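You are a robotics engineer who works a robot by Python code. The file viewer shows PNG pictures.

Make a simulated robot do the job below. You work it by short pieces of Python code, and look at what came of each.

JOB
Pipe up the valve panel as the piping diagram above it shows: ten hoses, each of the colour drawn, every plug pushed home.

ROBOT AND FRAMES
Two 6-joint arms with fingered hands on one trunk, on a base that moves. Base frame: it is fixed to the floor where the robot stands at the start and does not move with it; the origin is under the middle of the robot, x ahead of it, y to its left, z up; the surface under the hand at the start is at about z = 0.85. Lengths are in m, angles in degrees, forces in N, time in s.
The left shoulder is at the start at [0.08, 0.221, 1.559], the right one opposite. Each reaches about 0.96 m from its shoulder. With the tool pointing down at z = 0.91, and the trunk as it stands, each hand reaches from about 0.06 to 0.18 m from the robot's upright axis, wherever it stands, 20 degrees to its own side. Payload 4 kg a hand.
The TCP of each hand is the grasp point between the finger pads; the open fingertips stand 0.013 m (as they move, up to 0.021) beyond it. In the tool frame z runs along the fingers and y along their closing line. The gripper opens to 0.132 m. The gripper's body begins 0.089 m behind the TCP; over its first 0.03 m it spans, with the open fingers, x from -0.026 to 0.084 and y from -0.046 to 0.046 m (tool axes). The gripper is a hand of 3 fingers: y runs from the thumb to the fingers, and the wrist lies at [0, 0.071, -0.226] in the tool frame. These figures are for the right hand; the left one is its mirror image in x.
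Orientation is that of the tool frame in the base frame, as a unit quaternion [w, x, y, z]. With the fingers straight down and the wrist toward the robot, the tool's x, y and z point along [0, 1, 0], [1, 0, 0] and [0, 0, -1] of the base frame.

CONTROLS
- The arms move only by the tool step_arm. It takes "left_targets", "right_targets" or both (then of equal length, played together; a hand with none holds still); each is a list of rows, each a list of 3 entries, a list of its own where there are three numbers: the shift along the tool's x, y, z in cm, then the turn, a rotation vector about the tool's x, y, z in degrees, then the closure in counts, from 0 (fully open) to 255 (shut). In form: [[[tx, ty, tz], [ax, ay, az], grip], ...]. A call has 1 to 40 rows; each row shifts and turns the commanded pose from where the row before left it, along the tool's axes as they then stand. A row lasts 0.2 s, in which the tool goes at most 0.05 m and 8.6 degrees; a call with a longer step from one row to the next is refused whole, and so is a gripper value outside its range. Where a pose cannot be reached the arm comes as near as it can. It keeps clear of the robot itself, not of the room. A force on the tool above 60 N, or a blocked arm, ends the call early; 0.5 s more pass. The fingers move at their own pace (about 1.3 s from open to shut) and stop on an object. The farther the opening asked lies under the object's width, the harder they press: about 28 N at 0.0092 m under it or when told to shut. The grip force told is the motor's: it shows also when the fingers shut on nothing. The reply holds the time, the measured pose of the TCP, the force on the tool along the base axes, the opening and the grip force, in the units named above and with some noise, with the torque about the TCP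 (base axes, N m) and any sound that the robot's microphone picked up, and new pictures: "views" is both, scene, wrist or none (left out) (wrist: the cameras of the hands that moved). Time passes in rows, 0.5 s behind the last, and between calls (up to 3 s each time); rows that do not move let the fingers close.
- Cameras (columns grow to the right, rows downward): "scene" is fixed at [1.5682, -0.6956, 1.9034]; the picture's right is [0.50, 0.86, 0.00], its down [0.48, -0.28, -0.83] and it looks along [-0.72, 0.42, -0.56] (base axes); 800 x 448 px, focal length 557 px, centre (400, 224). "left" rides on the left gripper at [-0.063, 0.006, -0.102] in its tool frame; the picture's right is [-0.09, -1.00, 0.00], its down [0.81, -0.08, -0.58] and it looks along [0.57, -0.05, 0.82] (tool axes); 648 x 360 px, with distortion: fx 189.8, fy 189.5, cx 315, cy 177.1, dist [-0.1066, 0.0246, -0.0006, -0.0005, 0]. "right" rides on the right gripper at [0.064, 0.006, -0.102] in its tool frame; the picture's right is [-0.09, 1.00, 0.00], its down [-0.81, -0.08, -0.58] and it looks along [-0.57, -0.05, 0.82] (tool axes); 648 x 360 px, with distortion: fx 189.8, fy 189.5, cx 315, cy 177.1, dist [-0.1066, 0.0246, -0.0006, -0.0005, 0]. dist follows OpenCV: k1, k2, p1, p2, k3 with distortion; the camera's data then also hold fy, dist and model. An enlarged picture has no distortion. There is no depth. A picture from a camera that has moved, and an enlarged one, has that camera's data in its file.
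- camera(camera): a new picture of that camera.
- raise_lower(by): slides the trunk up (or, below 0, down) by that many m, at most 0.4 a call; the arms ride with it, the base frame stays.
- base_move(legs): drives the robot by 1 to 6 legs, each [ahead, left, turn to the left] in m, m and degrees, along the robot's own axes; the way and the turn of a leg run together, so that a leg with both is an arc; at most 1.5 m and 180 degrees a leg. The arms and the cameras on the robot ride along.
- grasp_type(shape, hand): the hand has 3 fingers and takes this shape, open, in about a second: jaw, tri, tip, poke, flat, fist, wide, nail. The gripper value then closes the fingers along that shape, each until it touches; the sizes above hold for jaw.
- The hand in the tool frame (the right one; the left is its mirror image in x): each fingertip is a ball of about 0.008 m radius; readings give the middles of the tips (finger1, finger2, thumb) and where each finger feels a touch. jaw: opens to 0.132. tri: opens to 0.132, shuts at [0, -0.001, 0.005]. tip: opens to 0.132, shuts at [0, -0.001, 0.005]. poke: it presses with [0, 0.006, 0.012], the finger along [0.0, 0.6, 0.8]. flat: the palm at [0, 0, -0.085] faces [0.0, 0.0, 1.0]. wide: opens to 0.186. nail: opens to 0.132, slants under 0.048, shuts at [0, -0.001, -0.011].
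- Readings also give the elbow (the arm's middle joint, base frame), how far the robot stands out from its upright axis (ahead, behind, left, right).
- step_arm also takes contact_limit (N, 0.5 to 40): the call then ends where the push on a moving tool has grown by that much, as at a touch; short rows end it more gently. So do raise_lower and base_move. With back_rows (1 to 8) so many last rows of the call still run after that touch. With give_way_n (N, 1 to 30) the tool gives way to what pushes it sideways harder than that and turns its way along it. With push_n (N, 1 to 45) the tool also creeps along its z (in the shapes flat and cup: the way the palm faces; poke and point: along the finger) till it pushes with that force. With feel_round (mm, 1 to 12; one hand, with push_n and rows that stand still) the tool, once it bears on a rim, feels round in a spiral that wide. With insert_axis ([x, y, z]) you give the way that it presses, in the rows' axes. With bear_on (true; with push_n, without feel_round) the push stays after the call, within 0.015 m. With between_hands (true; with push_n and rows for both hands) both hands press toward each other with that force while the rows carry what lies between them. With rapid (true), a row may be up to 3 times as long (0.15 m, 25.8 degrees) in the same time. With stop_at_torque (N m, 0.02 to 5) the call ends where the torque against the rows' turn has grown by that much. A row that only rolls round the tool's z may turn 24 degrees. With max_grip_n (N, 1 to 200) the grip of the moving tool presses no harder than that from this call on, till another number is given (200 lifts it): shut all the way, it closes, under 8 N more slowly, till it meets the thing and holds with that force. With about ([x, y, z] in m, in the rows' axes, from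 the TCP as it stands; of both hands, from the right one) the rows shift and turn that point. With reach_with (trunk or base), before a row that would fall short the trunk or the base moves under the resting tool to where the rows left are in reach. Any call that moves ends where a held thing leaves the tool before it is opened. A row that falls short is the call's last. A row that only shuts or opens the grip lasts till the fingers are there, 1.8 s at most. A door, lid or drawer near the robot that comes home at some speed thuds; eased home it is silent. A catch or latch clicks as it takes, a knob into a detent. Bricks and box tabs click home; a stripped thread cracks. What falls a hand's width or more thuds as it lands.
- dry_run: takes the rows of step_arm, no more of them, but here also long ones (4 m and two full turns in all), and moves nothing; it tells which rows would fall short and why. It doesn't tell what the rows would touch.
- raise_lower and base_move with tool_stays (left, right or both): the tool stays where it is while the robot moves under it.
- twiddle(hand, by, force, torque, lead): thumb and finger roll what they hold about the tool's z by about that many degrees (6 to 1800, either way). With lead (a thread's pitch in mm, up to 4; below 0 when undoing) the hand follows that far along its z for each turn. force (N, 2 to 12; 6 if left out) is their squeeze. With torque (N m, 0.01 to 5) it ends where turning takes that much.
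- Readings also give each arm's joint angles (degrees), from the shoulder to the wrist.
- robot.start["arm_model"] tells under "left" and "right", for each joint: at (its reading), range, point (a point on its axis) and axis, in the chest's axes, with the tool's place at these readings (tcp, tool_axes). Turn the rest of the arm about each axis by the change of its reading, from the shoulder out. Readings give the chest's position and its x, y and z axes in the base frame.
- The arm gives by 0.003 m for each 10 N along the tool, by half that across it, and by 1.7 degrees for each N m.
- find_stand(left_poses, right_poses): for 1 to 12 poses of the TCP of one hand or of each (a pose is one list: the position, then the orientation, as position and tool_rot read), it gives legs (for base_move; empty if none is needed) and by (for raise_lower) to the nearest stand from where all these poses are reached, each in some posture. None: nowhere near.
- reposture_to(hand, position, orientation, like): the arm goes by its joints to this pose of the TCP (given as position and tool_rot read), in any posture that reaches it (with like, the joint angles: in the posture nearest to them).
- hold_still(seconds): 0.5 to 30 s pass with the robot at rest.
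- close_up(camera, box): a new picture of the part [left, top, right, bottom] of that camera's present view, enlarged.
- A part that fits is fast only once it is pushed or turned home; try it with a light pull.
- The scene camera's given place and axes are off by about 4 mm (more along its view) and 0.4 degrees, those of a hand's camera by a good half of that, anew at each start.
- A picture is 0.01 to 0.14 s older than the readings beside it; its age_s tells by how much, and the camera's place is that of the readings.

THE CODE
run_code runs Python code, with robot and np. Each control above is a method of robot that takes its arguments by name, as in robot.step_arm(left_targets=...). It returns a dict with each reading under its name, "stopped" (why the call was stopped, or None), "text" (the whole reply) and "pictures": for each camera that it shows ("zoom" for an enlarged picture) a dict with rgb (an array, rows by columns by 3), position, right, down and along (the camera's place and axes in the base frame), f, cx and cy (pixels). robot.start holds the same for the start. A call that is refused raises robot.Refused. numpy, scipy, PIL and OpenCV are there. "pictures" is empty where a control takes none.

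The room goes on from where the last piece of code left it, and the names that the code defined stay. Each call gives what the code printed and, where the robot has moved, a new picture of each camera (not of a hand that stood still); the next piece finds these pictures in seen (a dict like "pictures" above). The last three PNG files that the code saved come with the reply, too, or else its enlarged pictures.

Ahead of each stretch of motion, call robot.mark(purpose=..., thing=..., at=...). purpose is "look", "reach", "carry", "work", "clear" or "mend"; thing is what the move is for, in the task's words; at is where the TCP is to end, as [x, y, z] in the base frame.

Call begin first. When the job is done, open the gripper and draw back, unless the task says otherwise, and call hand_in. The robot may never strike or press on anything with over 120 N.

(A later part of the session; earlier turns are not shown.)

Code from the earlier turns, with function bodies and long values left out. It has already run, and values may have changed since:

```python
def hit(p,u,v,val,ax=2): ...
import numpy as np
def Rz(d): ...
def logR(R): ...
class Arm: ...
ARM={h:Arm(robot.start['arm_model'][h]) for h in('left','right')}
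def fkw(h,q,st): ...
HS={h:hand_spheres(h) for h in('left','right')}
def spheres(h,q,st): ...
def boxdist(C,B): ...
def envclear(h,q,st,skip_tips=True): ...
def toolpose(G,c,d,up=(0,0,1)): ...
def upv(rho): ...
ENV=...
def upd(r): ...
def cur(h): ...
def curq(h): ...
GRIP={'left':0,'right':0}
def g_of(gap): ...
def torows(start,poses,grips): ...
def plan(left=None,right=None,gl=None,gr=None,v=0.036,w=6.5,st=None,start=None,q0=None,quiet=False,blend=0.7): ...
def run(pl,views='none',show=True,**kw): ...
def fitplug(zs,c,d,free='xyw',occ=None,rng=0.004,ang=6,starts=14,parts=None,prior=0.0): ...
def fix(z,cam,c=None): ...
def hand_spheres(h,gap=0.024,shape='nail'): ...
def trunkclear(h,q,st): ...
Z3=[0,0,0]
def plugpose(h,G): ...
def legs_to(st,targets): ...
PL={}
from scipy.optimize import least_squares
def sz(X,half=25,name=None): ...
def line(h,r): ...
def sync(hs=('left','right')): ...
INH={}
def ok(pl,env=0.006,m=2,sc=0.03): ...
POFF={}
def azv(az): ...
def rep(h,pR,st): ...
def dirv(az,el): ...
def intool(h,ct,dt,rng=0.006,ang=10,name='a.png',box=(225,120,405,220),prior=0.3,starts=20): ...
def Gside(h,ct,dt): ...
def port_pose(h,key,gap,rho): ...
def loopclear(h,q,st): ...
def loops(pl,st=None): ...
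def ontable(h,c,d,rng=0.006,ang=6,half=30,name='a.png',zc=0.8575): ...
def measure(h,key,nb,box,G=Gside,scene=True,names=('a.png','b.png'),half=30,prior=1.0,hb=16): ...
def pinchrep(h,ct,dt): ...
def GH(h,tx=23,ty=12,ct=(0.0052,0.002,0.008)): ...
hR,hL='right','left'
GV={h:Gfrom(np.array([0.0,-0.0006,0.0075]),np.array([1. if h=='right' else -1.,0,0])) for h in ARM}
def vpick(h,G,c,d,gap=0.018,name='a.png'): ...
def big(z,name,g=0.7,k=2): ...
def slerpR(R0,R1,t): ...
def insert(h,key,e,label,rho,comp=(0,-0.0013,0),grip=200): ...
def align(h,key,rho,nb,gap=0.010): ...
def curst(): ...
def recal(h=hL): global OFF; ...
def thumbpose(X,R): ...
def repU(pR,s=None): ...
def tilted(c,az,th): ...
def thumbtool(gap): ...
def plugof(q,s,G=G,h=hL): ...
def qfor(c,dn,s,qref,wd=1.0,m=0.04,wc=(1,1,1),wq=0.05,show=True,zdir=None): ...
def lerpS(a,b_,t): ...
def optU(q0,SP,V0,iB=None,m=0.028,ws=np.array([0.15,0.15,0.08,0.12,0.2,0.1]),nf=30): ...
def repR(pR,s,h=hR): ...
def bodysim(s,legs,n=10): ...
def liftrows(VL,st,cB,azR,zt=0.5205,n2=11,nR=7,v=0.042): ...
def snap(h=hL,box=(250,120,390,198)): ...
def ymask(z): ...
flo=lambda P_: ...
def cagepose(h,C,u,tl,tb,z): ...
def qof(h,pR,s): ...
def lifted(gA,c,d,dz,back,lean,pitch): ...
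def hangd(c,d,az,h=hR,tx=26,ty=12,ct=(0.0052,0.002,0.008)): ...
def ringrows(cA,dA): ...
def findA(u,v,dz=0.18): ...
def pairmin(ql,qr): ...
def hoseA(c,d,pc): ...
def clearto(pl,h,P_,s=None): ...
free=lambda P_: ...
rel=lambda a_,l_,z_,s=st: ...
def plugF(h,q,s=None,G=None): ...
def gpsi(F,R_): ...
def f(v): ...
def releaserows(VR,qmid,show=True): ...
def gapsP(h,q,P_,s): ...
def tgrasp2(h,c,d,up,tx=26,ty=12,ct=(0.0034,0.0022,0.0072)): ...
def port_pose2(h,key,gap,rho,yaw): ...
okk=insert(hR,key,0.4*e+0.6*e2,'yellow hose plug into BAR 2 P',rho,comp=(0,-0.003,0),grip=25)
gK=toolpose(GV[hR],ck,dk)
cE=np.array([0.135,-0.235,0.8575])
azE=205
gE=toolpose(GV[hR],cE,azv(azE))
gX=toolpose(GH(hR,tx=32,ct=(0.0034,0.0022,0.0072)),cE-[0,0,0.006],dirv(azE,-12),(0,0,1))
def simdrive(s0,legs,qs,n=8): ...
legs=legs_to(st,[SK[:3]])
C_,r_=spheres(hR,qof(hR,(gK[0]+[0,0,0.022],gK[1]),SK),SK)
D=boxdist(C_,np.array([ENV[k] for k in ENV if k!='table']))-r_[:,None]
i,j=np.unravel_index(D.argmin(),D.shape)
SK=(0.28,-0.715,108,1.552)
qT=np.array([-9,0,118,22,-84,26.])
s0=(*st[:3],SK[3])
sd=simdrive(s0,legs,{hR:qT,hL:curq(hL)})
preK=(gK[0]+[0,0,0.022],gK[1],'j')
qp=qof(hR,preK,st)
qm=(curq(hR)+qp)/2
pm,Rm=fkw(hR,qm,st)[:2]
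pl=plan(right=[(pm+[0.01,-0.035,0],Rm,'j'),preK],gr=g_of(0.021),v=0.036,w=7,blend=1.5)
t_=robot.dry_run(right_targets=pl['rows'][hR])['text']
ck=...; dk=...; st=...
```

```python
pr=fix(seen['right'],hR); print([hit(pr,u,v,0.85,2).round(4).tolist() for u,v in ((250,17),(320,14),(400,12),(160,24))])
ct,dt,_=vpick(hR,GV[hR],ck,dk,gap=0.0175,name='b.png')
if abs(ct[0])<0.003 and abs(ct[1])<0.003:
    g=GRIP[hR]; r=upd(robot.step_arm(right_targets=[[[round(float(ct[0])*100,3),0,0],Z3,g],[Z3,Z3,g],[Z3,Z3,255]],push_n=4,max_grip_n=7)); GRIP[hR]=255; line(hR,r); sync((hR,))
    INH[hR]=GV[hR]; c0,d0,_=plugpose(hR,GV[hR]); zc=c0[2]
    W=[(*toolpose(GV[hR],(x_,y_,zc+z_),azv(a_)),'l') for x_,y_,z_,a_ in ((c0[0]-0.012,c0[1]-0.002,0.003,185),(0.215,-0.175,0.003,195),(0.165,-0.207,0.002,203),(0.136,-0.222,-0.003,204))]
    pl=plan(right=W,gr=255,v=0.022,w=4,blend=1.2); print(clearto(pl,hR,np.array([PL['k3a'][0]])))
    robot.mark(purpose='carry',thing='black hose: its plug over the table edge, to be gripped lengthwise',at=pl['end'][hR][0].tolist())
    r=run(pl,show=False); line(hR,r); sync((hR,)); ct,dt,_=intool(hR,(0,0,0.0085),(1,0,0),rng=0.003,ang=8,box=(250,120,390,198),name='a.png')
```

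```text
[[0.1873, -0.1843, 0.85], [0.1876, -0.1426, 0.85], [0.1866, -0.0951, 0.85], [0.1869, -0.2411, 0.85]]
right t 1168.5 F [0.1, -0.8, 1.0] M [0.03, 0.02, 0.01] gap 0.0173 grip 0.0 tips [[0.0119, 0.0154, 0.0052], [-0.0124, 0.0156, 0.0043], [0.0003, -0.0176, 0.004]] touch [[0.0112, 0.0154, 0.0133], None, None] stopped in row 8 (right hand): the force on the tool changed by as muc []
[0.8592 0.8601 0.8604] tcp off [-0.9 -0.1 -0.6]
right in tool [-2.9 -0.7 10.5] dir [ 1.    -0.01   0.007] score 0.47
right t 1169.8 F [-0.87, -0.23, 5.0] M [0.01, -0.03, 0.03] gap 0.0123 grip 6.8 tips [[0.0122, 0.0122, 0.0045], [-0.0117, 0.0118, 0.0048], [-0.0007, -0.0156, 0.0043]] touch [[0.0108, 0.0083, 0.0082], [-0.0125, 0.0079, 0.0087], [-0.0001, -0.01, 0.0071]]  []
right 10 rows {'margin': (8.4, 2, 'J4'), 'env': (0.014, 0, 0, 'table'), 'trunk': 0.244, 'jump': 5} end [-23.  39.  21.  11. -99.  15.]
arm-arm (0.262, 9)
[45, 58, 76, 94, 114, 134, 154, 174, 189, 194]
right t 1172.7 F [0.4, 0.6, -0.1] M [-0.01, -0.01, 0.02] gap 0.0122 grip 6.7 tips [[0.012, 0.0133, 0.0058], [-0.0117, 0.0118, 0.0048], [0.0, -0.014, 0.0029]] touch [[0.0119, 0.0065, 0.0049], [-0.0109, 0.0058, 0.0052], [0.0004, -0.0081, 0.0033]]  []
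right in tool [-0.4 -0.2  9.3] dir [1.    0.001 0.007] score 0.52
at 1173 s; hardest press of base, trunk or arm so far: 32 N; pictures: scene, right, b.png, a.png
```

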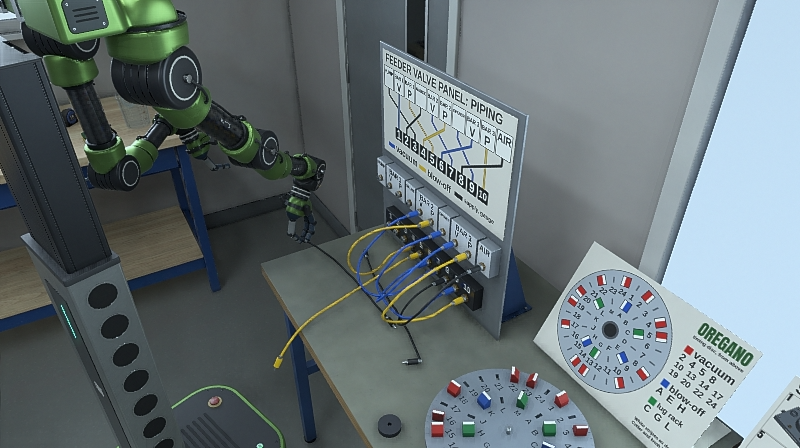

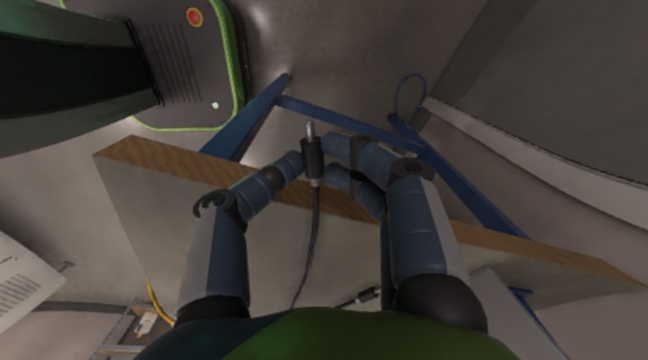

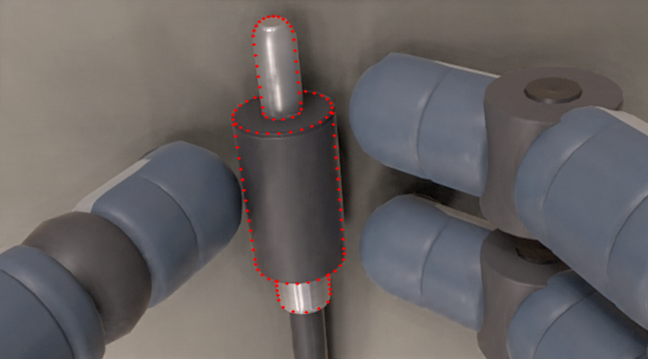

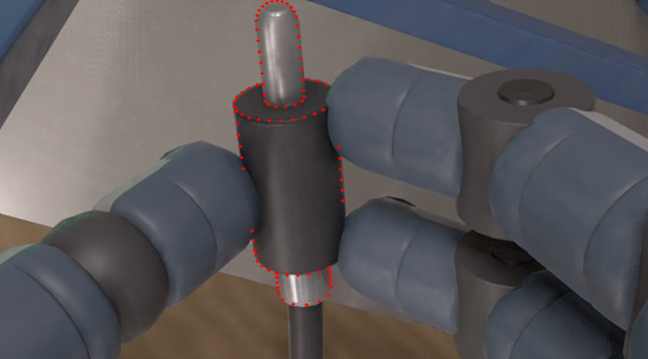

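```python
st=recal(hR); p,R=cur(hR); cE=p+R@(ct-[0,0,0.0015]); azE=np.degrees(np.arctan2(*(R@dt)[[1,0]])); print(cE,azE)
CTG=(0.0034,0.0022,0.0072); cD=cE+[0.001,0,-0.007]; gX=toolpose(GH(hR,tx=30,ct=CTG),cD,dirv(azE,-16),(0,0,1)); HS[hR]=hand_spheres(hR,0.028,'jaw'); print(rep(hR,gX,st))
PP=[]; n=7
for t in np.arange(1,n+1)/n:
    Rt=slerpR(R,gX[1],t); ctl=(1-t)*(ct-[0,0,0.0015])+t*np.array(CTG); cw=cE+(cD-cE)*min(1,t*2.5); PP.append((cw-Rt@ctl,Rt))
print([(int(envclear(hR,qof(hR,x_,st),st)[0]*1e3),round(qof(hR,x_,st)[2])) for x_ in PP])
rows=torows((p,R),PP,[int(g_of(0.028))]*n); assert max(np.linalg.norm(r_[1]) for r_ in rows)<8.6
robot.mark(purpose='reach',thing='black hose plug at the table edge: grip it lengthwise',at=gX[0].tolist())
r=upd(robot.step_arm(right_targets=rows)); GRIP[hR]=rows[-1][2]; line(hR,r); sync((hR,)); p,R=cur(hR)
c_,d_,s_=intool(hR,R.T@(cD-p),R.T@dirv(azE,-16),rng=0.007,ang=12,box=(235,105,405,200),name='a.png',starts=40,prior=0.05); print('world',p+R@c_,R@d_)
```

```text
model err mm [-0.1  2.2  0.3] deg [-0.23 -0.05 -0.12] elbow [ 0.2939 -0.3744  1.2842] [1.9 1.2 2.4] q [-23.4  38.   23.5  10.5 -99.7  15.4]
[ 0.1367 -0.2226  0.8516] -156.06603008331874
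[-4, 28, 27, 37, -93, -25] m22/J4 env 0.003 table tr 0.23
[(24, 33), (19, 38), (15, 41), (11, 41), (8, 40), (5, 36), (2, 27)]
right t 1174.6 F [0.3, 0.0, 0.4] M [0.0, 0.01, 0.01] gap 0.0279 grip 0.0 tips [[0.0128, 0.022, 0.0052], [-0.0112, 0.0219, 0.0058], [0.0002, -0.023, 0.0037]] touch None  []
right in tool [-3.   7.1 14.5] dir [ 0.382 -0.008  0.924] score 0.51
world [ 0.1351 -0.218   0.8363] [-0.9055 -0.2059 -0.3711]
at 1175 s; hardest press of base, trunk or arm so far: 32 N; pictures: scene, right, a.png
```

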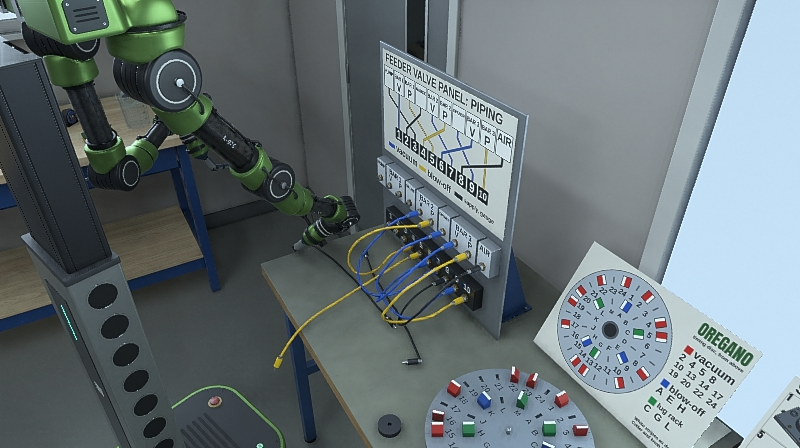

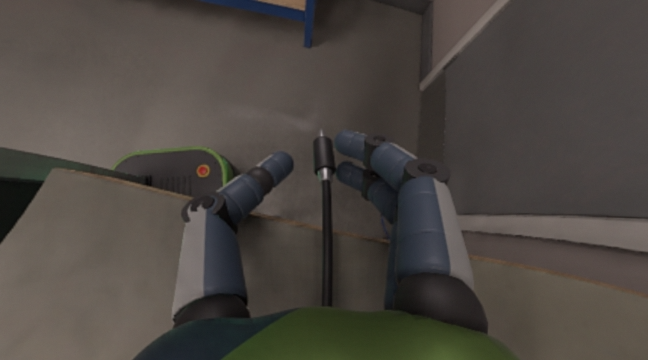

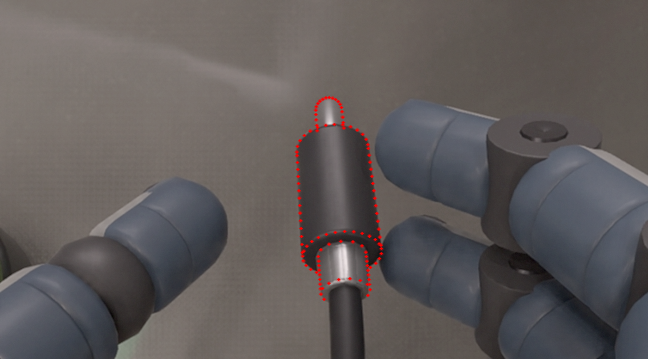

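```python
cW,dW=p+R@c_,R@d_; ENV['table'][0]=0.186
for tx,ty,upw in ((30,6,(0,0,1)),(34,6,(0,0,1)),(30,12,(0,0,1)),(32,6,(0,-0.25,1)),(36,6,(0,-0.25,1)),(34,10,(0,-0.4,1))):
    g_=toolpose(GH(hR,tx=tx,ty=ty,ct=CTG),cW,dW,upw); q=qof(hR,g_,st); print(tx,ty,upw,rep(hR,g_,st),envclear(hR,q,st) if q is not None else '',round(np.degrees(np.linalg.norm(logR(g_[1]@R.T)))))
```

```text
30 6 (0, 0, 1) [-6, 26, 32, 38, -92, -11] m22/J4 env 0.010 table tr 0.22 (np.float64(0.009870231131957258), 16, 'table') 11
34 6 (0, 0, 1) [-8, 24, 37, 36, -93, -6] m21/J4 env 0.012 table tr 0.21 (np.float64(0.01220220353434269), 16, 'table') 14
30 12 (0, 0, 1) [-6, 19, 45, 39, -90, -8] m24/J4 env 0.007 table tr 0.18 (np.float64(0.006770103531471854), 17, 'table') 13
32 6 (0, -0.25, 1) [-8, 16, 50, 32, -89, -14] m26/J4 env -0.002 table tr 0.17 (np.float64(-0.0021673203166414218), 17, 'table') 13
36 6 (0, -0.25, 1) [-10, 15, 53, 30, -89, -10] m25/J4 env 0.000 table tr 0.16 (np.float64(0.0004833448542774857), 17, 'table') 17
34 10 (0, -0.4, 1) [-10, 9, 60, 30, -81, -16] m33/J4 env -0.011 table tr 0.13 (np.float64(-0.010811704408980435), 17, 'table') 23
at 1175 s; hardest press of base, trunk or arm so far: 32 N; pictures: none, as the robot has not moved
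```

```python
def centreclose(h,cW,dW,up,tx=31,ty=7,ct=CTG,gap=0.026,tol=0.0035):
    g_=toolpose(GH(h,tx=tx,ty=ty,ct=ct),cW,dW,up); pl=plan(**{h:[(*g_,'l')],'g'+h[0]:g_of(gap)},v=0.008,w=4,quiet=True); assert pl['rep'][h]['margin'][0]>2 and pl['rep'][h]['env'][0]>0.0,pl['rep']
    r=run(pl,show=False); line(h,r); sync((h,)); p,R=cur(h)
    c_,d_,s_=intool(h,R.T@(cW-p),R.T@dW,rng=0.004,ang=6,box=(240,115,400,204),name='b.png',prior=0.1); dev=np.linalg.norm(c_-np.array(ct)); print('off by',round(dev*1e3,1))
    if dev>tol or s_<0.35: print('NOT closing'); return c_,d_
    mv=np.clip((c_-np.array(ct))*100,-0.4,0.4); GRIP[h]=255
    r=upd(robot.step_arm(**{h+'_targets':[[mv.round(3).tolist(),Z3,g_of(0.02)],[Z3,Z3,255]]},max_grip_n=15.5)); line(h,r)
    c_,d_,_=intool(h,(0.003,0.003,0.0075),(0.3,-0.2,0.92),rng=0.003,ang=10,box=(245,115,385,193)); pinchrep(h,c_,d_)
    INH[h]=Gside(h,c_,d_); HS[h]=hand_spheres(h,0.008,'jaw'); sync((h,)); return c_,d_
ctR,dtR=centreclose(hR,cW,dW,(0,0,1))
```

```text
right t 1176.1 F [-0.4, 0.1, -0.8] M [-0.01, 0.01, 0.01] gap 0.0255 grip 0.0 tips [[0.0127, 0.0206, 0.0046], [-0.0115, 0.0213, 0.0053], [0.0004, -0.022, 0.0044]] touch None  []
right in tool [3.9 2.7 7.2] dir [ 0.516 -0.1    0.851] score 0.53
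off by 0.7
right t 1178.0 F [0.6, -0.1, -0.4] M [-0.02, -0.02, 0.02] gap 0.0058 grip 11.8 tips [[0.0121, 0.0142, 0.0055], [-0.0119, 0.0057, 0.005], [0.0006, -0.0109, 0.0028]] touch [[0.0073, 0.0095, 0.0071], [-0.0055, 0.0069, -0.0005], [0.0009, -0.003, 0.0045]]  []
right in tool [3.  3.5 6.2] dir [ 0.355 -0.178  0.918] score 0.47
f1 axial 0.7 radial [ 8.9 10.8 -1.3] 14.1
f2 axial -6.8 radial [-12.4   1.    5. ] 13.5
th axial -1.4 radial [ -1.9 -14.7  -2.1] 14.9
at 1178 s; hardest press of base, trunk or arm so far: 32 N; pictures: scene, right, b.png, a.png
```

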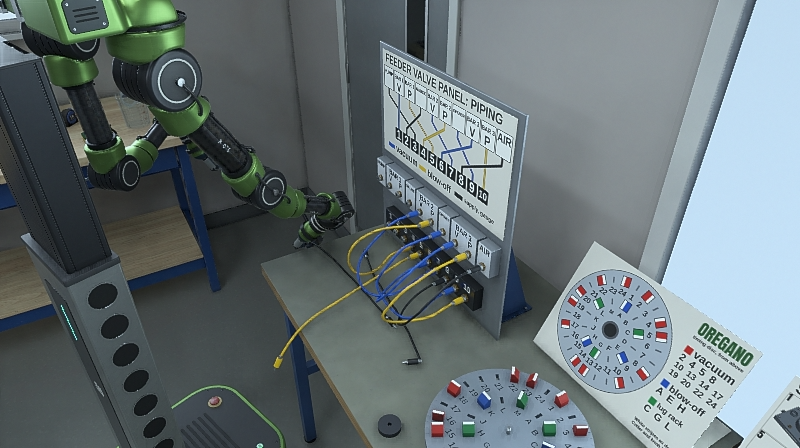

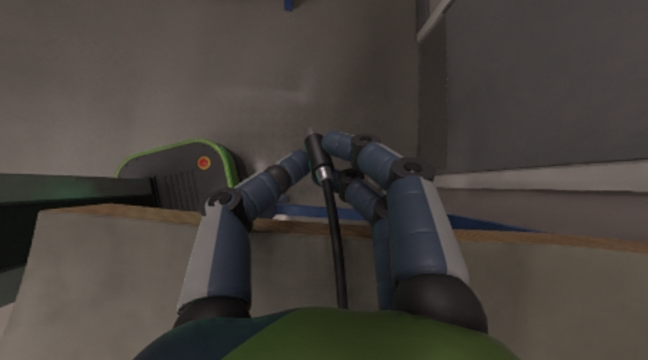

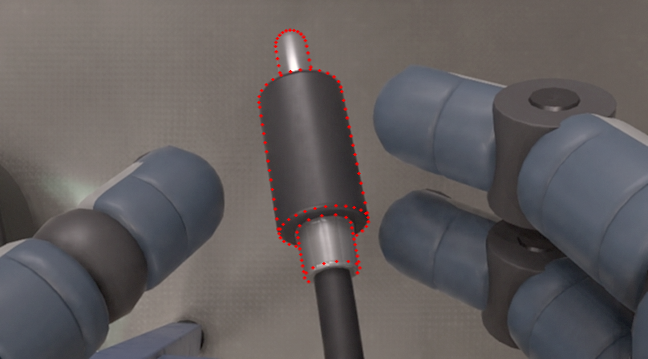

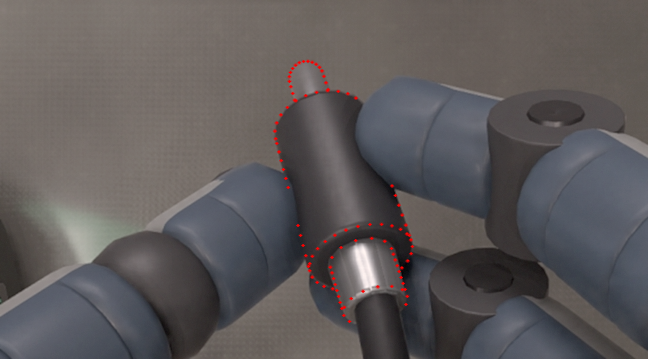

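```python
st=curst(); key='L2'; SI=(0.42,-0.80,101.0,1.445); G=INH[hR]; q0=curq(hR)
def relS(s,a_,l_,z_): return np.array([s[0],s[1],0])+Rz(s[2])@np.array([a_,l_,z_])
def optR(q0,SPs,V0,q1=None,ws=np.array([0.15,0.15,0.08,0.15,0.2,0.15]),tr=0.04,env=0.03,show=True):
    """SPs: (state, plug centre, its weight, plug direction, its weight, psi, its weight)"""
    n=len(SPs); G=INH[hR]
    def f(v):
        V=v.reshape(n,6); o=[]
        for q,(s,c,wc,dn,wd,ps,wp) in zip(V,SPs):
            c_,F,R_=plugF(hR,q,s,G); a_,b_,_=gpsi(F,R_); o+=[(c_-np.array(c))*1e3*wc,(F[:,0]-dn)*57*wd,[(a_-ps)*wp,min(trunkclear(hR,q,s)-tr,0)*1e3,min(q[2]-24,0)*3],np.minimum(ARM[hR].margin(q)-8,0)*3]
        o.append((np.diff(np.vstack([q0,V]+([q1] if q1 is not None else [])),axis=0)*ws*2).ravel()); return np.concatenate(o)
    V=least_squares(f,np.array(V0,float).ravel(),max_nfev=40).x.reshape(n,6)
    if show:
        for q,sp in zip(V,SPs):
            c_,F,R_=plugF(hR,q,sp[0],G); a_,b_,_=gpsi(F,R_); e=envclear(hR,q,sp[0]); print(c_.round(3),'d',F[:,0].round(2),'psi',round(a_),q.round().astype(int).tolist(),'tr',round(trunkclear(hR,q,sp[0]),3),'env',round(e[0],3),e[2],'lp',round(loopclear(hR,q,sp[0])[0],3))
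    return V
P1=relS(st,0.385,0.03,1.37); print(P1)
SPx=[(st,(0.115,-0.225,0.875),0.6,dirv(195,-15),0.3,0,0.1),(st,(0.085,-0.245,0.97),0.4,dirv(197,0),0.25,0,0.1),(st,(0.07,-0.275,1.09),0.4,dirv(195,10),0.2,0,0.1),(st,(0.09,-0.315,1.23),0.4,dirv(190,10),0.2,0,0.1),(st,P1,0.8,dirv(185,5),0.2,0,0.1)]
qE=np.array([0,15,135,70,-80,0.]); VX=optR(q0,SPx,[q0+(qE-q0)*t for t in (0.1,0.3,0.5,0.75,1)])
midP=toolpose(G,(0.36,-0.225,0.972),(0,1,0),upv(62)); qmid=qof(hR,midP,SI); print('mid',rep(hR,midP,SI),'| port',rep(hR,port_pose(hR,key,-0.014,62),SI)); print(plugF(hR,VX[-1],SI,G)[0])
SPd=[(SI,(0.33,-0.44,1.15),0.5,dirv(175,0),0.15,0,0.08),(SI,(0.335,-0.43,1.04),0.5,dirv(160,0),0.15,-10,0.08),(SI,(0.345,-0.38,0.995),0.5,dirv(135,0),0.15,-25,0.08),(SI,(0.355,-0.305,0.98),0.5,dirv(110,0),0.15,-45,0.08)]
VDn=optR(VX[-1],SPd,[VX[-1]+(qmid-VX[-1])*t for t in (0.2,0.4,0.6,0.8)],q1=qmid)
```

```text
[ 0.1326 -0.3553  1.37  ]
[ 0.115 -0.225  0.875] d [-0.92 -0.19 -0.35] psi 2 [-6, 17, 49, 49, -95, -9] tr 0.173 env 0.043 table lp 0.102
[ 0.085 -0.245  0.97 ] d [-0.98 -0.18 -0.12] psi -3 [-7, 8, 70, 61, -100, -7] tr 0.123 env 0.13 table lp 0.114
[ 0.07  -0.275  1.09 ] d [-0.98 -0.2   0.08] psi -10 [-8, 1, 92, 71, -103, -3] tr 0.082 env 0.178 U1 lp 0.156
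[ 0.09  -0.315  1.23 ] d [-0.95 -0.23  0.22] psi -22 [-7, -6, 117, 78, -104, 2] tr 0.052 env 0.259 blocks lp 0.229
[ 0.132 -0.355  1.37 ] d [-0.91 -0.27  0.32] psi -38 [-3, -8, 139, 83, -105, 5] tr 0.042 env 0.31 panel lp 0.306
mid [-44, 3, 87, -51, -64, 103] m51/J4 env 0.069 table tr 0.06 | port [-22, 27, 46, -54, -37, 102] m44/J2 env 0.016 L2 tr 0.20
[ 0.3168 -0.4275  1.261 ]
[ 0.324 -0.439  1.147] d [-0.97  0.2   0.14] psi -15 [-8, -24, 140, 71, -92, 19] tr 0.038 env 0.286 table lp 0.274
[ 0.335 -0.43   1.04 ] d [-0.88  0.4  -0.27] psi -15 [-22, -26, 138, 44, -85, 39] tr 0.07 env 0.19 table lp 0.227
[ 0.345 -0.379  0.995] d [-0.63  0.65 -0.42] psi -29 [-36, -21, 131, 15, -77, 60] tr 0.076 env 0.135 table lp 0.178
[ 0.355 -0.304  0.98 ] d [-0.3   0.91 -0.3 ] psi -47 [-44, -11, 115, -18, -70, 82] tr 0.058 env 0.105 table lp 0.123
at 1178 s; hardest press of base, trunk or arm so far: 32 N; pictures: none, as the robot has not moved
```

```python
SPx[-1]=(st,relS(st,0.375,0.02,1.375),0.8,dirv(175,5),0.45,-20,0.05); SPx[-2]=(st,(0.095,-0.32,1.23),0.4,dirv(184,8),0.3,-10,0.05); VX=optR(q0,SPx,VX)
pl=plan(right=[(*fkw(hR,q,st)[:2],'j') for q in VX],gr=255,v=0.032,w=7,blend=1.5); t_=robot.dry_run(right_targets=pl['rows'][hR])['text']; print(t_[:60]); assert t_.startswith('every row') and pl['sc'][0]>0.05
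robot.mark(purpose='carry',thing='black hose: draw it out from under the loops and lift it',at=pl['end'][hR][0].tolist())
r=run(pl,show=False); line(hR,r); sync()
ctR,dtR,_=intool(hR,ctR,dtR,rng=0.003,ang=14,box=(245,115,385,193),name='a.png'); pinchrep(hR,ctR,dtR); INH[hR]=Gside(hR,ctR,dtR)
```

```text
[ 0.115 -0.225  0.875] d [-0.92 -0.18 -0.36] psi 4 [-6, 17, 49, 50, -95, -7] tr 0.173 env 0.042 table lp 0.103
[ 0.085 -0.245  0.97 ] d [-0.98 -0.15 -0.13] psi 2 [-7, 8, 70, 63, -101, -2] tr 0.124 env 0.129 table lp 0.116
[ 0.07  -0.275  1.09 ] d [-0.99 -0.15  0.06] psi -2 [-8, 1, 92, 74, -103, 7] tr 0.083 env 0.179 U1 lp 0.159
[ 0.095 -0.319  1.23 ] d [-0.97 -0.15  0.21] psi -8 [-7, -7, 118, 83, -104, 17] tr 0.05 env 0.265 blocks lp 0.232
[ 0.144 -0.361  1.374] d [-0.92 -0.18  0.36] psi -18 [0, -9, 140, 94, -105, 25] tr 0.04 env 0.31 panel lp 0.308
right 21 rows {'margin': (7.4, 20, 'J2'), 'env': (0.014, 0, 3, 'table'), 'trunk': 0.04, 'jump': 7} end [  -0.   -9.  140.   94. -105.   25.]
arm-arm (0.222, 10)
every row is in reach
right fingertips at the last pose, as 
right t 1183.4 F [-0.3, 0.3, -0.8] M [0.01, 0.0, 0.02] gap 0.0047 grip 11.3 tips [[0.0114, 0.0133, 0.0047], [-0.0115, 0.0053, 0.0056], [0.0003, -0.0102, 0.0031]] touch [[0.0077, 0.0093, 0.0063], [-0.0061, 0.009, -0.0009], [0.0012, -0.0029, 0.0032]]  []
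right in tool [2.2 3.8 6.2] dir [ 0.307 -0.157  0.939] score 0.57
f1 axial -0.1 radial [ 9.2  9.5 -1.4] 13.3
f2 axial -5.0 radial [-12.1   0.7   4.1] 12.8
th axial -1.3 radial [ -1.5 -14.2  -1.9] 14.4
at 1185 s; hardest press of base, trunk or arm so far: 32 N; pictures: scene, right, a.png
```

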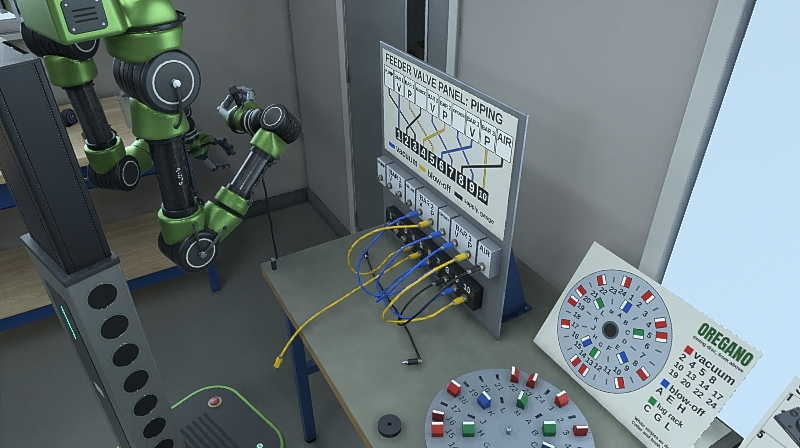

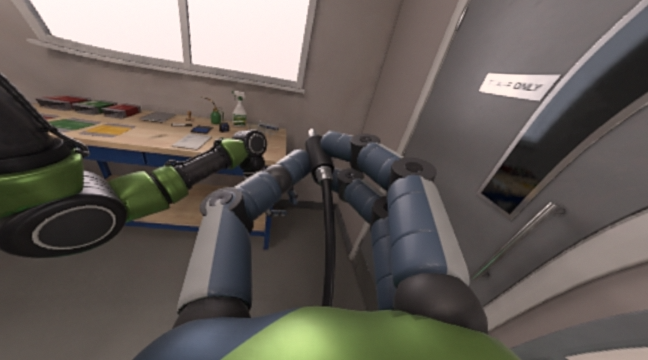

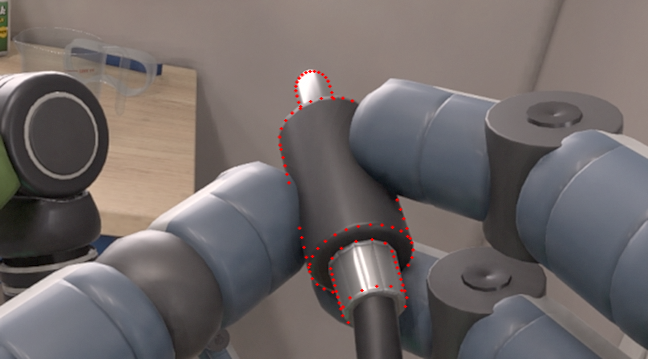

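```python
SI=(0.42,-0.81,101.0,1.445); st=curst(); legs=legs_to(st,[SI[:3]]); print(legs,simdrive(st,legs,{h:curq(h) for h in ARM}))
robot.mark(purpose='carry',thing='black hose plug to port 3',at=port_pose(hR,key,0.02,62)[0].tolist())
r=upd(robot.base_move(legs=legs)); print(r['stopped'],r['clock']); sync(); st=recal(hR); print(np.round(st,3)); c,d,_=plugpose(hR,INH[hR]); print(c,d)
z=sz((0.38,-0.43,0.92),40,'a.png')
```

```text
[[-0.1268, -0.1138, -6.73]] [322, 331, 324, 304, 283, 264, 245, 228]
None 1188.1
model err mm [-1.8  3.8 -0.8] deg [-0.12 -0.01 -0.02] elbow [ 0.627  -0.7088  1.1799] [-0.1  4.1  1.9] q [   0.    -9.5  139.8   94.1 -105.7   24.2]
[  0.419  -0.806 100.971   1.553]
[ 0.3299 -0.4408  1.3708] [-0.9459 -0.0295  0.3232]
at 1190 s; hardest press of base, trunk or arm so far: 32 N; pictures: scene, right, left, a.png
```

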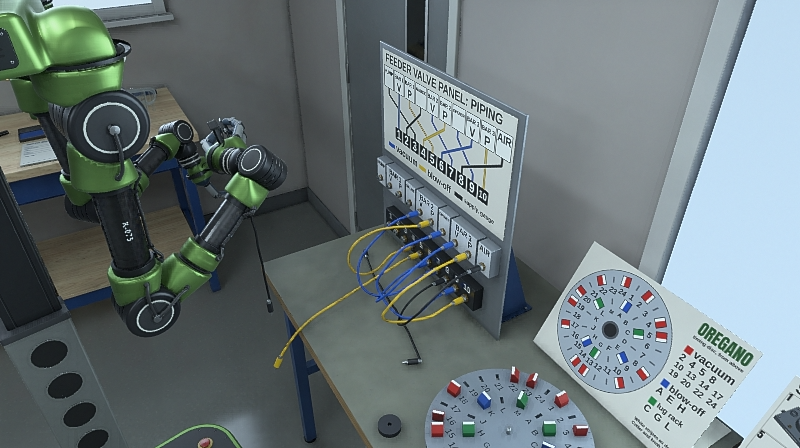

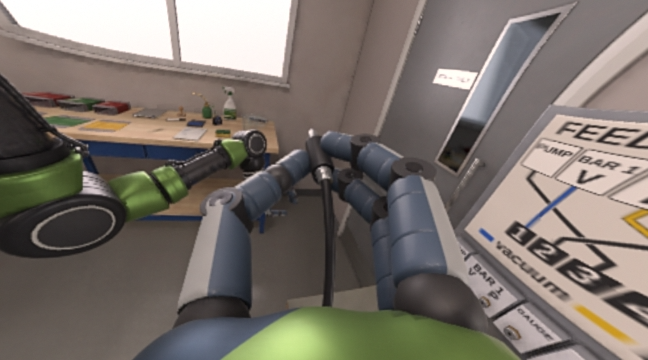

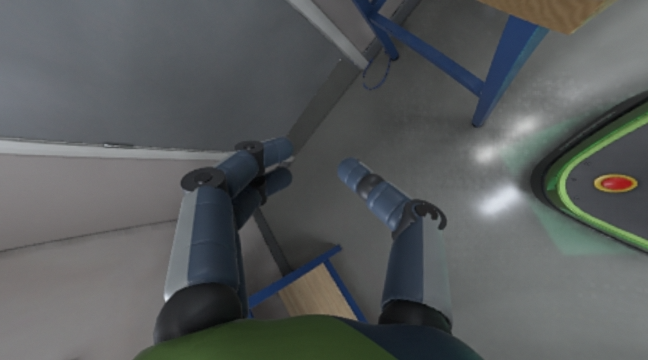

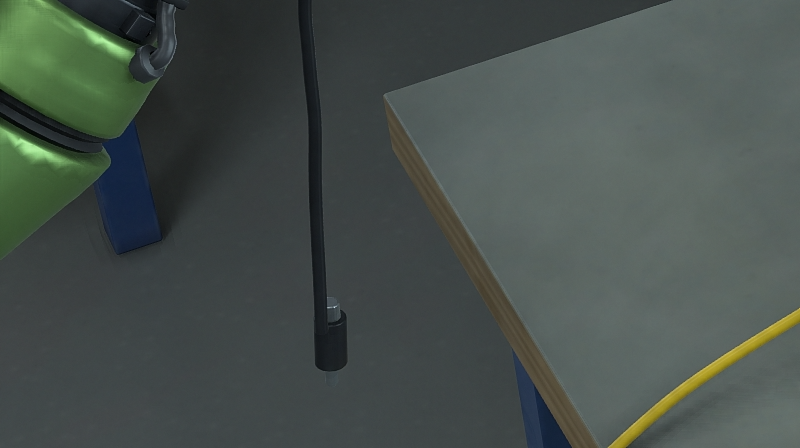

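```python
zs=fix(z,'scene'); g=hit(zs,331,335,0.90,2); print(g); z2=sz(g,9,'a.png'); big(z2,'a.png',0.55,1); z3=sz(g+[0,0,0.15],60); big(z3,'b.png',0.6,1)
```

```text
[ 0.4195 -0.4779  0.9   ]
at 1195 s; hardest press of base, trunk or arm so far: 32 N; pictures: a.png, b.png
```

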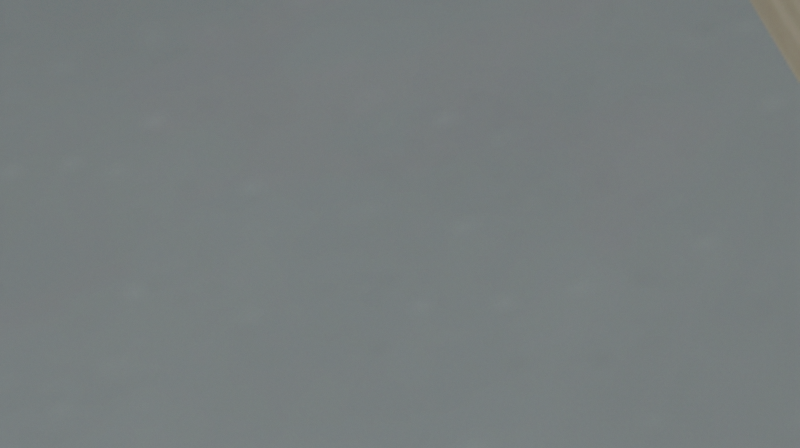

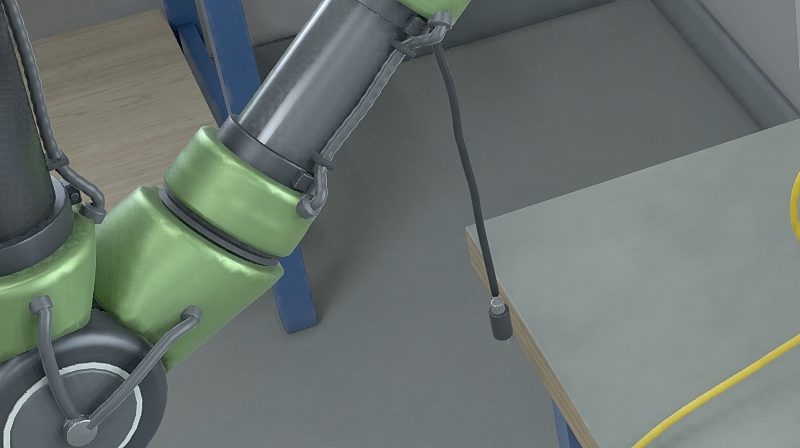

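```python
r=upd(robot.raise_lower(by=round(float(SI[3]-curst()[3]),3))); assert not r['stopped']; sync(); st=recal(hR)
ctR,dtR,_=intool(hR,ctR,dtR,rng=0.002,ang=10,box=(245,115,385,193),name=None); INH[hR]=Gside(hR,ctR,dtR); G=INH[hR]; POFF[key]=np.array([-0.0008,-0.0005,0.0006])
midP=toolpose(G,(0.35,-0.225,0.972),(0,1,0),upv(62)); qmid=qof(hR,midP,st)
SPd=[(st,(0.33,-0.44,1.15),0.5,dirv(175,0),0.15,0,0.08),(st,(0.335,-0.43,1.04),0.5,dirv(160,0),0.15,-10,0.08),(st,(0.342,-0.38,0.995),0.5,dirv(135,0),0.15,-25,0.08),(st,(0.348,-0.305,0.98),0.5,dirv(110,0),0.15,-45,0.08)]
VDn=optR(curq(hR),SPd,VDn,q1=qmid)
p1=plan(right=[(*fkw(hR,q,st)[:2],'j') for q in list(VDn)+[qmid]],gr=255,v=0.036,w=8.2,blend=1.5); loops(p1); t_=robot.dry_run(right_targets=p1['rows'][hR])['text']; print(t_[:60]); assert t_.startswith('every row'); ok(p1)
r=run(p1,show=False); line(hR,r); sync()
ctR,dtR,_=intool(hR,ctR,dtR,rng=0.003,ang=14,box=(245,115,385,193),name='a.png'); pinchrep(hR,ctR,dtR); INH[hR]=Gside(hR,ctR,dtR)
W=[(*toolpose(INH[hR],c,(0,1,0),upv(62)),'l') for c in ((0.348,-0.15,0.955),(0.362,-0.095,0.943),(0.388,-0.066,0.937))]+[(*port_pose(hR,key,0.021,62),'l')]
pl=plan(right=W,gr=255,v=0.024,w=5,blend=1.2); loops(pl); K3=np.array([PL['k3a'][0]+PL['k3a'][1]*t for t in (0.02,0,-0.02)]); print(clearto(pl,hR,K3)); pp=port_pose(hR,key,-0.014,62); print(rep(hR,pp,st),loopclear(hR,qof(hR,pp,st),st))
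```

```text
model err mm [ 2.  -3.1 -1.9] deg [-0.14  0.06 -0.01] elbow [ 0.6275 -0.712   1.0713] [ 3.6 -5.8  0.6] q [   0.    -9.4  139.8   94.1 -105.7   24.2]
right in tool [2.1 3.7 5.7] dir [ 0.284 -0.134  0.949] score 0.55
[ 0.324 -0.44   1.147] d [-0.94  0.33  0.05] psi -3 [-8, -24, 140, 75, -90, 31] tr 0.037 env 0.285 table lp 0.277
[ 0.335 -0.43   1.04 ] d [-0.81  0.49 -0.33] psi -9 [-21, -25, 137, 47, -82, 46] tr 0.067 env 0.19 table lp 0.227
[ 0.342 -0.38   0.995] d [-0.56  0.71 -0.43] psi -28 [-34, -20, 130, 18, -74, 62] tr 0.075 env 0.137 table lp 0.181
[ 0.348 -0.304  0.98 ] d [-0.26  0.92 -0.29] psi -47 [-42, -11, 115, -15, -66, 80] tr 0.057 env 0.106 table lp 0.127
right 18 rows {'margin': (7.0, 2, 'J2'), 'env': (0.07, 17, 18, 'table'), 'trunk': 0.027, 'jump': 10} end [-42.   1.  89. -47. -59.  98.]
arm-arm (0.194, 14)
right loops (0.083, 'L3', 0, 42) row 16 [299, 297, 293, 280, 268, 257, 243, 220, 199, 183, 170, 153, 133, 115, 99, 87, 83, 84]
every row is in reach
right fingertips at the last pose, as 
right t 1209.3 F [1.3, -0.8, 0.3] M [-0.01, -0.02, 0.02] gap 0.0055 grip 10.8 tips [[0.013, 0.012, 0.0042], [-0.0125, 0.0055, 0.0039], [0.0003, -0.0102, 0.0031]] touch [[0.0063, 0.0081, 0.0049], [-0.0059, 0.0071, 0.0], [0.0007, -0.0028, 0.0036]]  []
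right in tool [3.8 3.1 4.7] dir [ 0.363 -0.155  0.919] score 0.59
f1 axial 1.5 radial [ 8.7  9.2 -1.9] 12.8
f2 axial -7.0 radial [-13.7   1.4   5.7] 14.9
th axial -0.7 radial [ -3.2 -13.4  -1. ] 13.8
right 11 rows {'margin': (55.3, 10, 'J2'), 'env': (0.034, 10, 18, 'table'), 'trunk': 0.059, 'jump': 5} end [-23.  21.  57. -47. -41.  96.]
arm-arm (0.202, 3)
right loops (0.017, 'L3', 0, 10) row 10 [82, 81, 84, 87, 89, 81, 66, 49, 32, 21, 17]
[148, 133, 115, 97, 82, 68, 56, 43, 36, 33, 33]
[-21, 28, 46, -50, -37, 99] m44/J2 env 0.016 L2 tr 0.21 (0.017, 'L3', 0, 3)
at 1211 s; hardest press of base, trunk or arm so far: 32 N; pictures: scene, right, left, a.png
```

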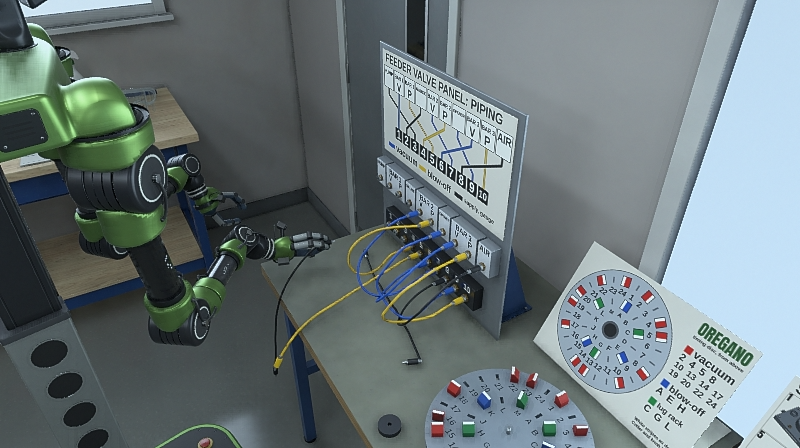

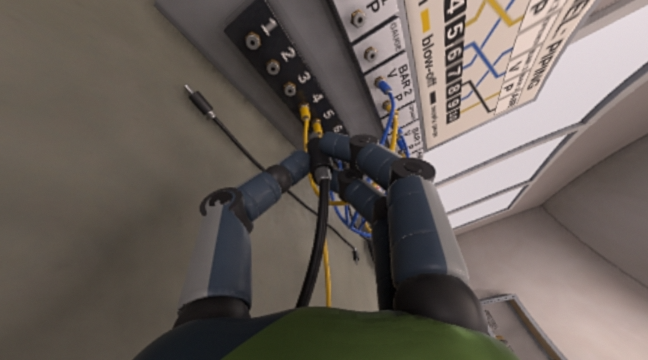

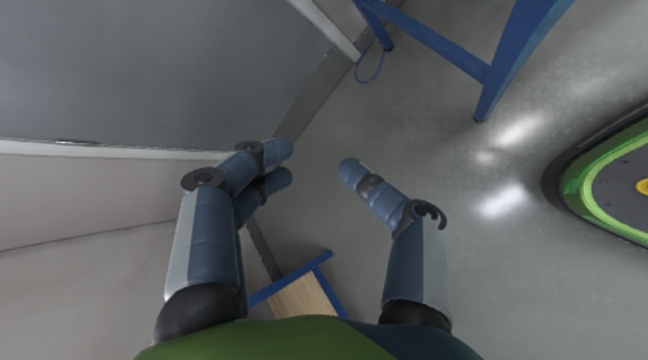

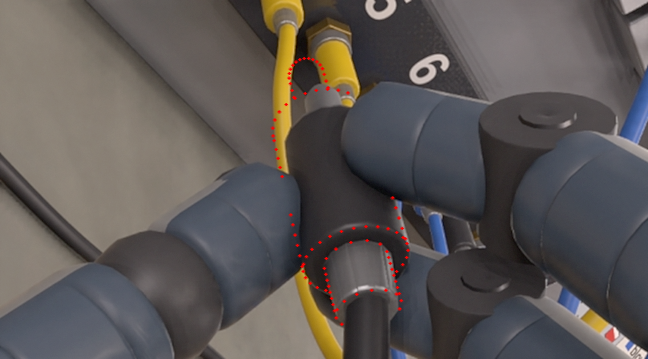

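```python
ctR,dtR,_=intool(hR,(0.0018,0.0038,0.0055),(0.2,-0.115,0.97),rng=0.001,ang=3,box=(245,115,385,193),name='a.png',prior=1.0); pinchrep(hR,ctR,dtR); INH[hR]=Gside(hR,ctR,dtR)
import inspect; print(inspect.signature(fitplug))
```

```text
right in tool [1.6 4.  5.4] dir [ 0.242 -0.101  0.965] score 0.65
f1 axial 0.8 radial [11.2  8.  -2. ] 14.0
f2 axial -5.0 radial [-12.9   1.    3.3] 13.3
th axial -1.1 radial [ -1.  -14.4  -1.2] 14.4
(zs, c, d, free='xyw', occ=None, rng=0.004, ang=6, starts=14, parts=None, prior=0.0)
at 1212 s; hardest press of base, trunk or arm so far: 32 N; pictures: a.png
```

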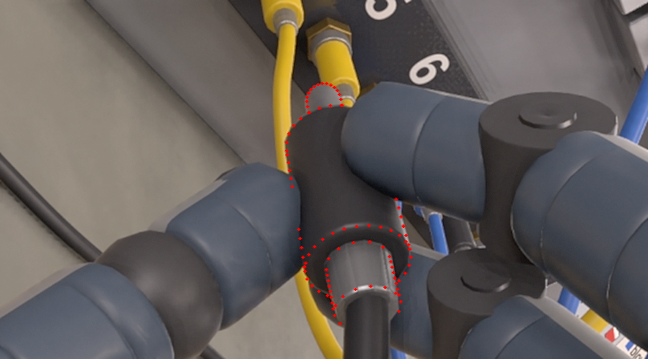

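```python
W=[(*toolpose(INH[hR],c,(0,1,0),upv(62)),'l') for c in ((0.348,-0.15,0.955),(0.362,-0.095,0.943),(0.388,-0.066,0.937))]+[(*port_pose(hR,key,0.021,62),'l')]
pl=plan(right=W,gr=255,v=0.024,w=5,blend=1.2); loops(pl); ok(pl)
r=run(pl,show=False); line(hR,r); sync((hR,))
e,e2=measure(hR,key,['L1','L0'],(240,95,400,192))
```

```text
right 11 rows {'margin': (56.7, 0, 'J4'), 'env': (0.034, 10, 18, 'table'), 'trunk': 0.058, 'jump': 3} end [-21.  16.  63. -38. -35.  83.]
arm-arm (0.208, 0)
right loops (0.018, 'L3', 0, 9) row 10 [82, 82, 84, 85, 85, 82, 66, 50, 33, 22, 18]
right t 1215.1 F [-0.4, -0.6, -0.4] M [0.02, 0.0, 0.02] gap 0.0055 grip 11.0 tips [[0.013, 0.012, 0.0042], [-0.0125, 0.0055, 0.0039], [0.0003, -0.0102, 0.0031]] touch [[0.0063, 0.008, 0.0052], [-0.0056, 0.007, 0.0001], [0.0006, -0.0031, 0.0028]]  []
[('L2', [1.1, 0.9], np.float64(0.82)), ('L1', [0.9, 0.8], np.float64(0.81)), ('L0', [0.9, 0.5], np.float64(0.56))]
right panel shift mm [ 0.9 -0.3  0.8] rot mrad [ 0.  -0.3  0. ] sd [0.3 0.7 0.3] rms 0.36
hand : in tool [0.8 4.3 5.9] [ 0.181 -0.092  0.979] 0.52 port [ 0.6 -0.3  1. ] 0.81 hole-tip [-2.  19.9 -0.4] dir [ 3.7 -1.3]
joint: in tool [1.2 4.2 5.5] [ 0.172 -0.095  0.981] 0.5 scene port 0.7 hole-tip [-1.6 20.2 -0.4] dir [ 4.1 -1.6]
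at 1222 s; hardest press of base, trunk or arm so far: 32 N; pictures: scene, right, b.png, a.png
```

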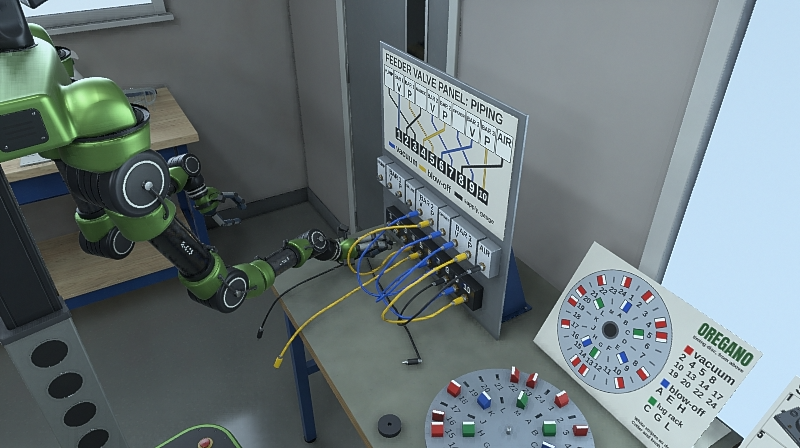

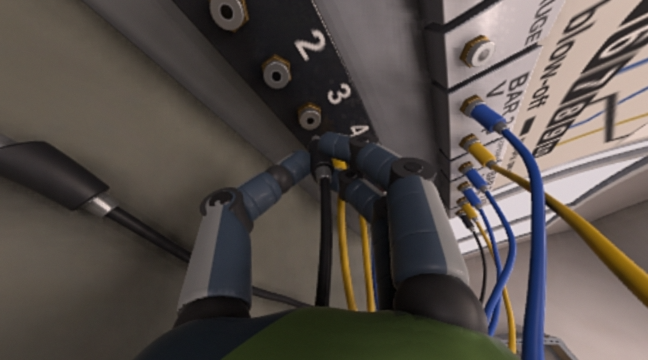

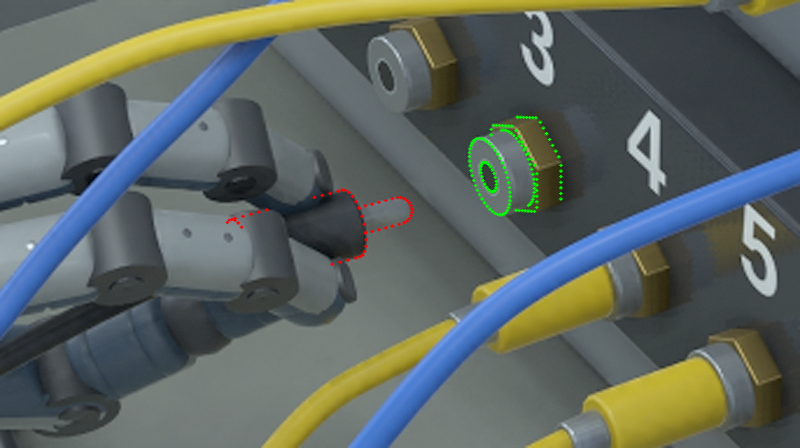

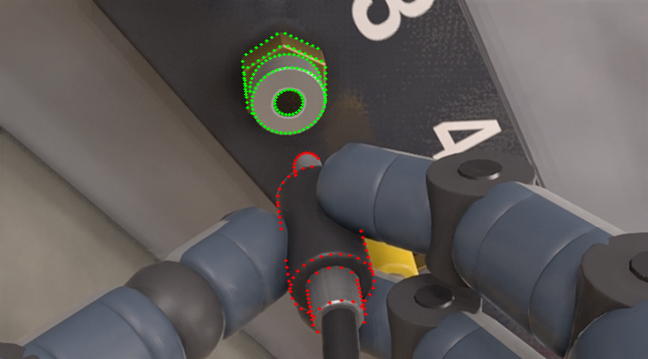

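```python
e,e2=align(hR,key,62,['L1'],gap=0.011); assert np.abs((e+e2)[[0,2]]/2).max()<0.003 and np.abs(e-e2).max()<0.0025
okk=insert(hR,key,0.4*e+0.6*e2,'black hose plug into port 3',62,comp=(0,-0.001,0),grip=24); print(okk)
```

```text
right t 1227.4 F [0.1, -0.3, -1.0] M [0.01, 0.02, -0.05] gap 0.0046 grip 13.9 tips [[0.0119, 0.0115, 0.0043], [-0.0125, 0.0055, 0.0039], [0.0003, -0.0089, 0.0029]] touch [[0.0072, 0.0084, 0.0037], [-0.0058, 0.0047, 0.0013], [0.0009, -0.0033, 0.0028]]  []
[('L2', [-0.8, 1.5], np.float64(0.93)), ('L1', [-0.3, 1.6], np.float64(0.91))]
right panel shift mm [0.1 1.6 1.2] rot mrad [ 0.   0.1 -0. ] sd [0.6 1.3 0.4] rms 0.13
hand : in tool [1.8 5.4 5.8] [ 0.197 -0.092  0.976] 0.44 port [-0.1  1.6  1.4] 0.83 hole-tip [ 1.9 11.4 -1. ] dir [-1.   0.4]
joint: in tool [-0.1  5.5  5.5] [ 0.094 -0.084  0.992] 0.39 scene port 0.7 hole-tip [-2.2 12.2  0.8] dir [ 4.5 -1.9]
Traceback (most recent call last):
  File "code611", line 1, in <module>
    e,e2=align(hR,key,62,['L1'],gap=0.011); assert np.abs((e+e2)[[0,2]]/2).max()<0.003 and np.abs(e-e2).max()<0.0025
                                                   ^^^^^^^^^^^^^^^^^^^^^^^^^^^^^^^^^^^^^^^^^^^^^^^^^^^^^^^^^^^^^^^^^
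AssertionError
at 1234 s; hardest press of base, trunk or arm so far: 32 N; pictures: scene, right, b.png, c.png
```

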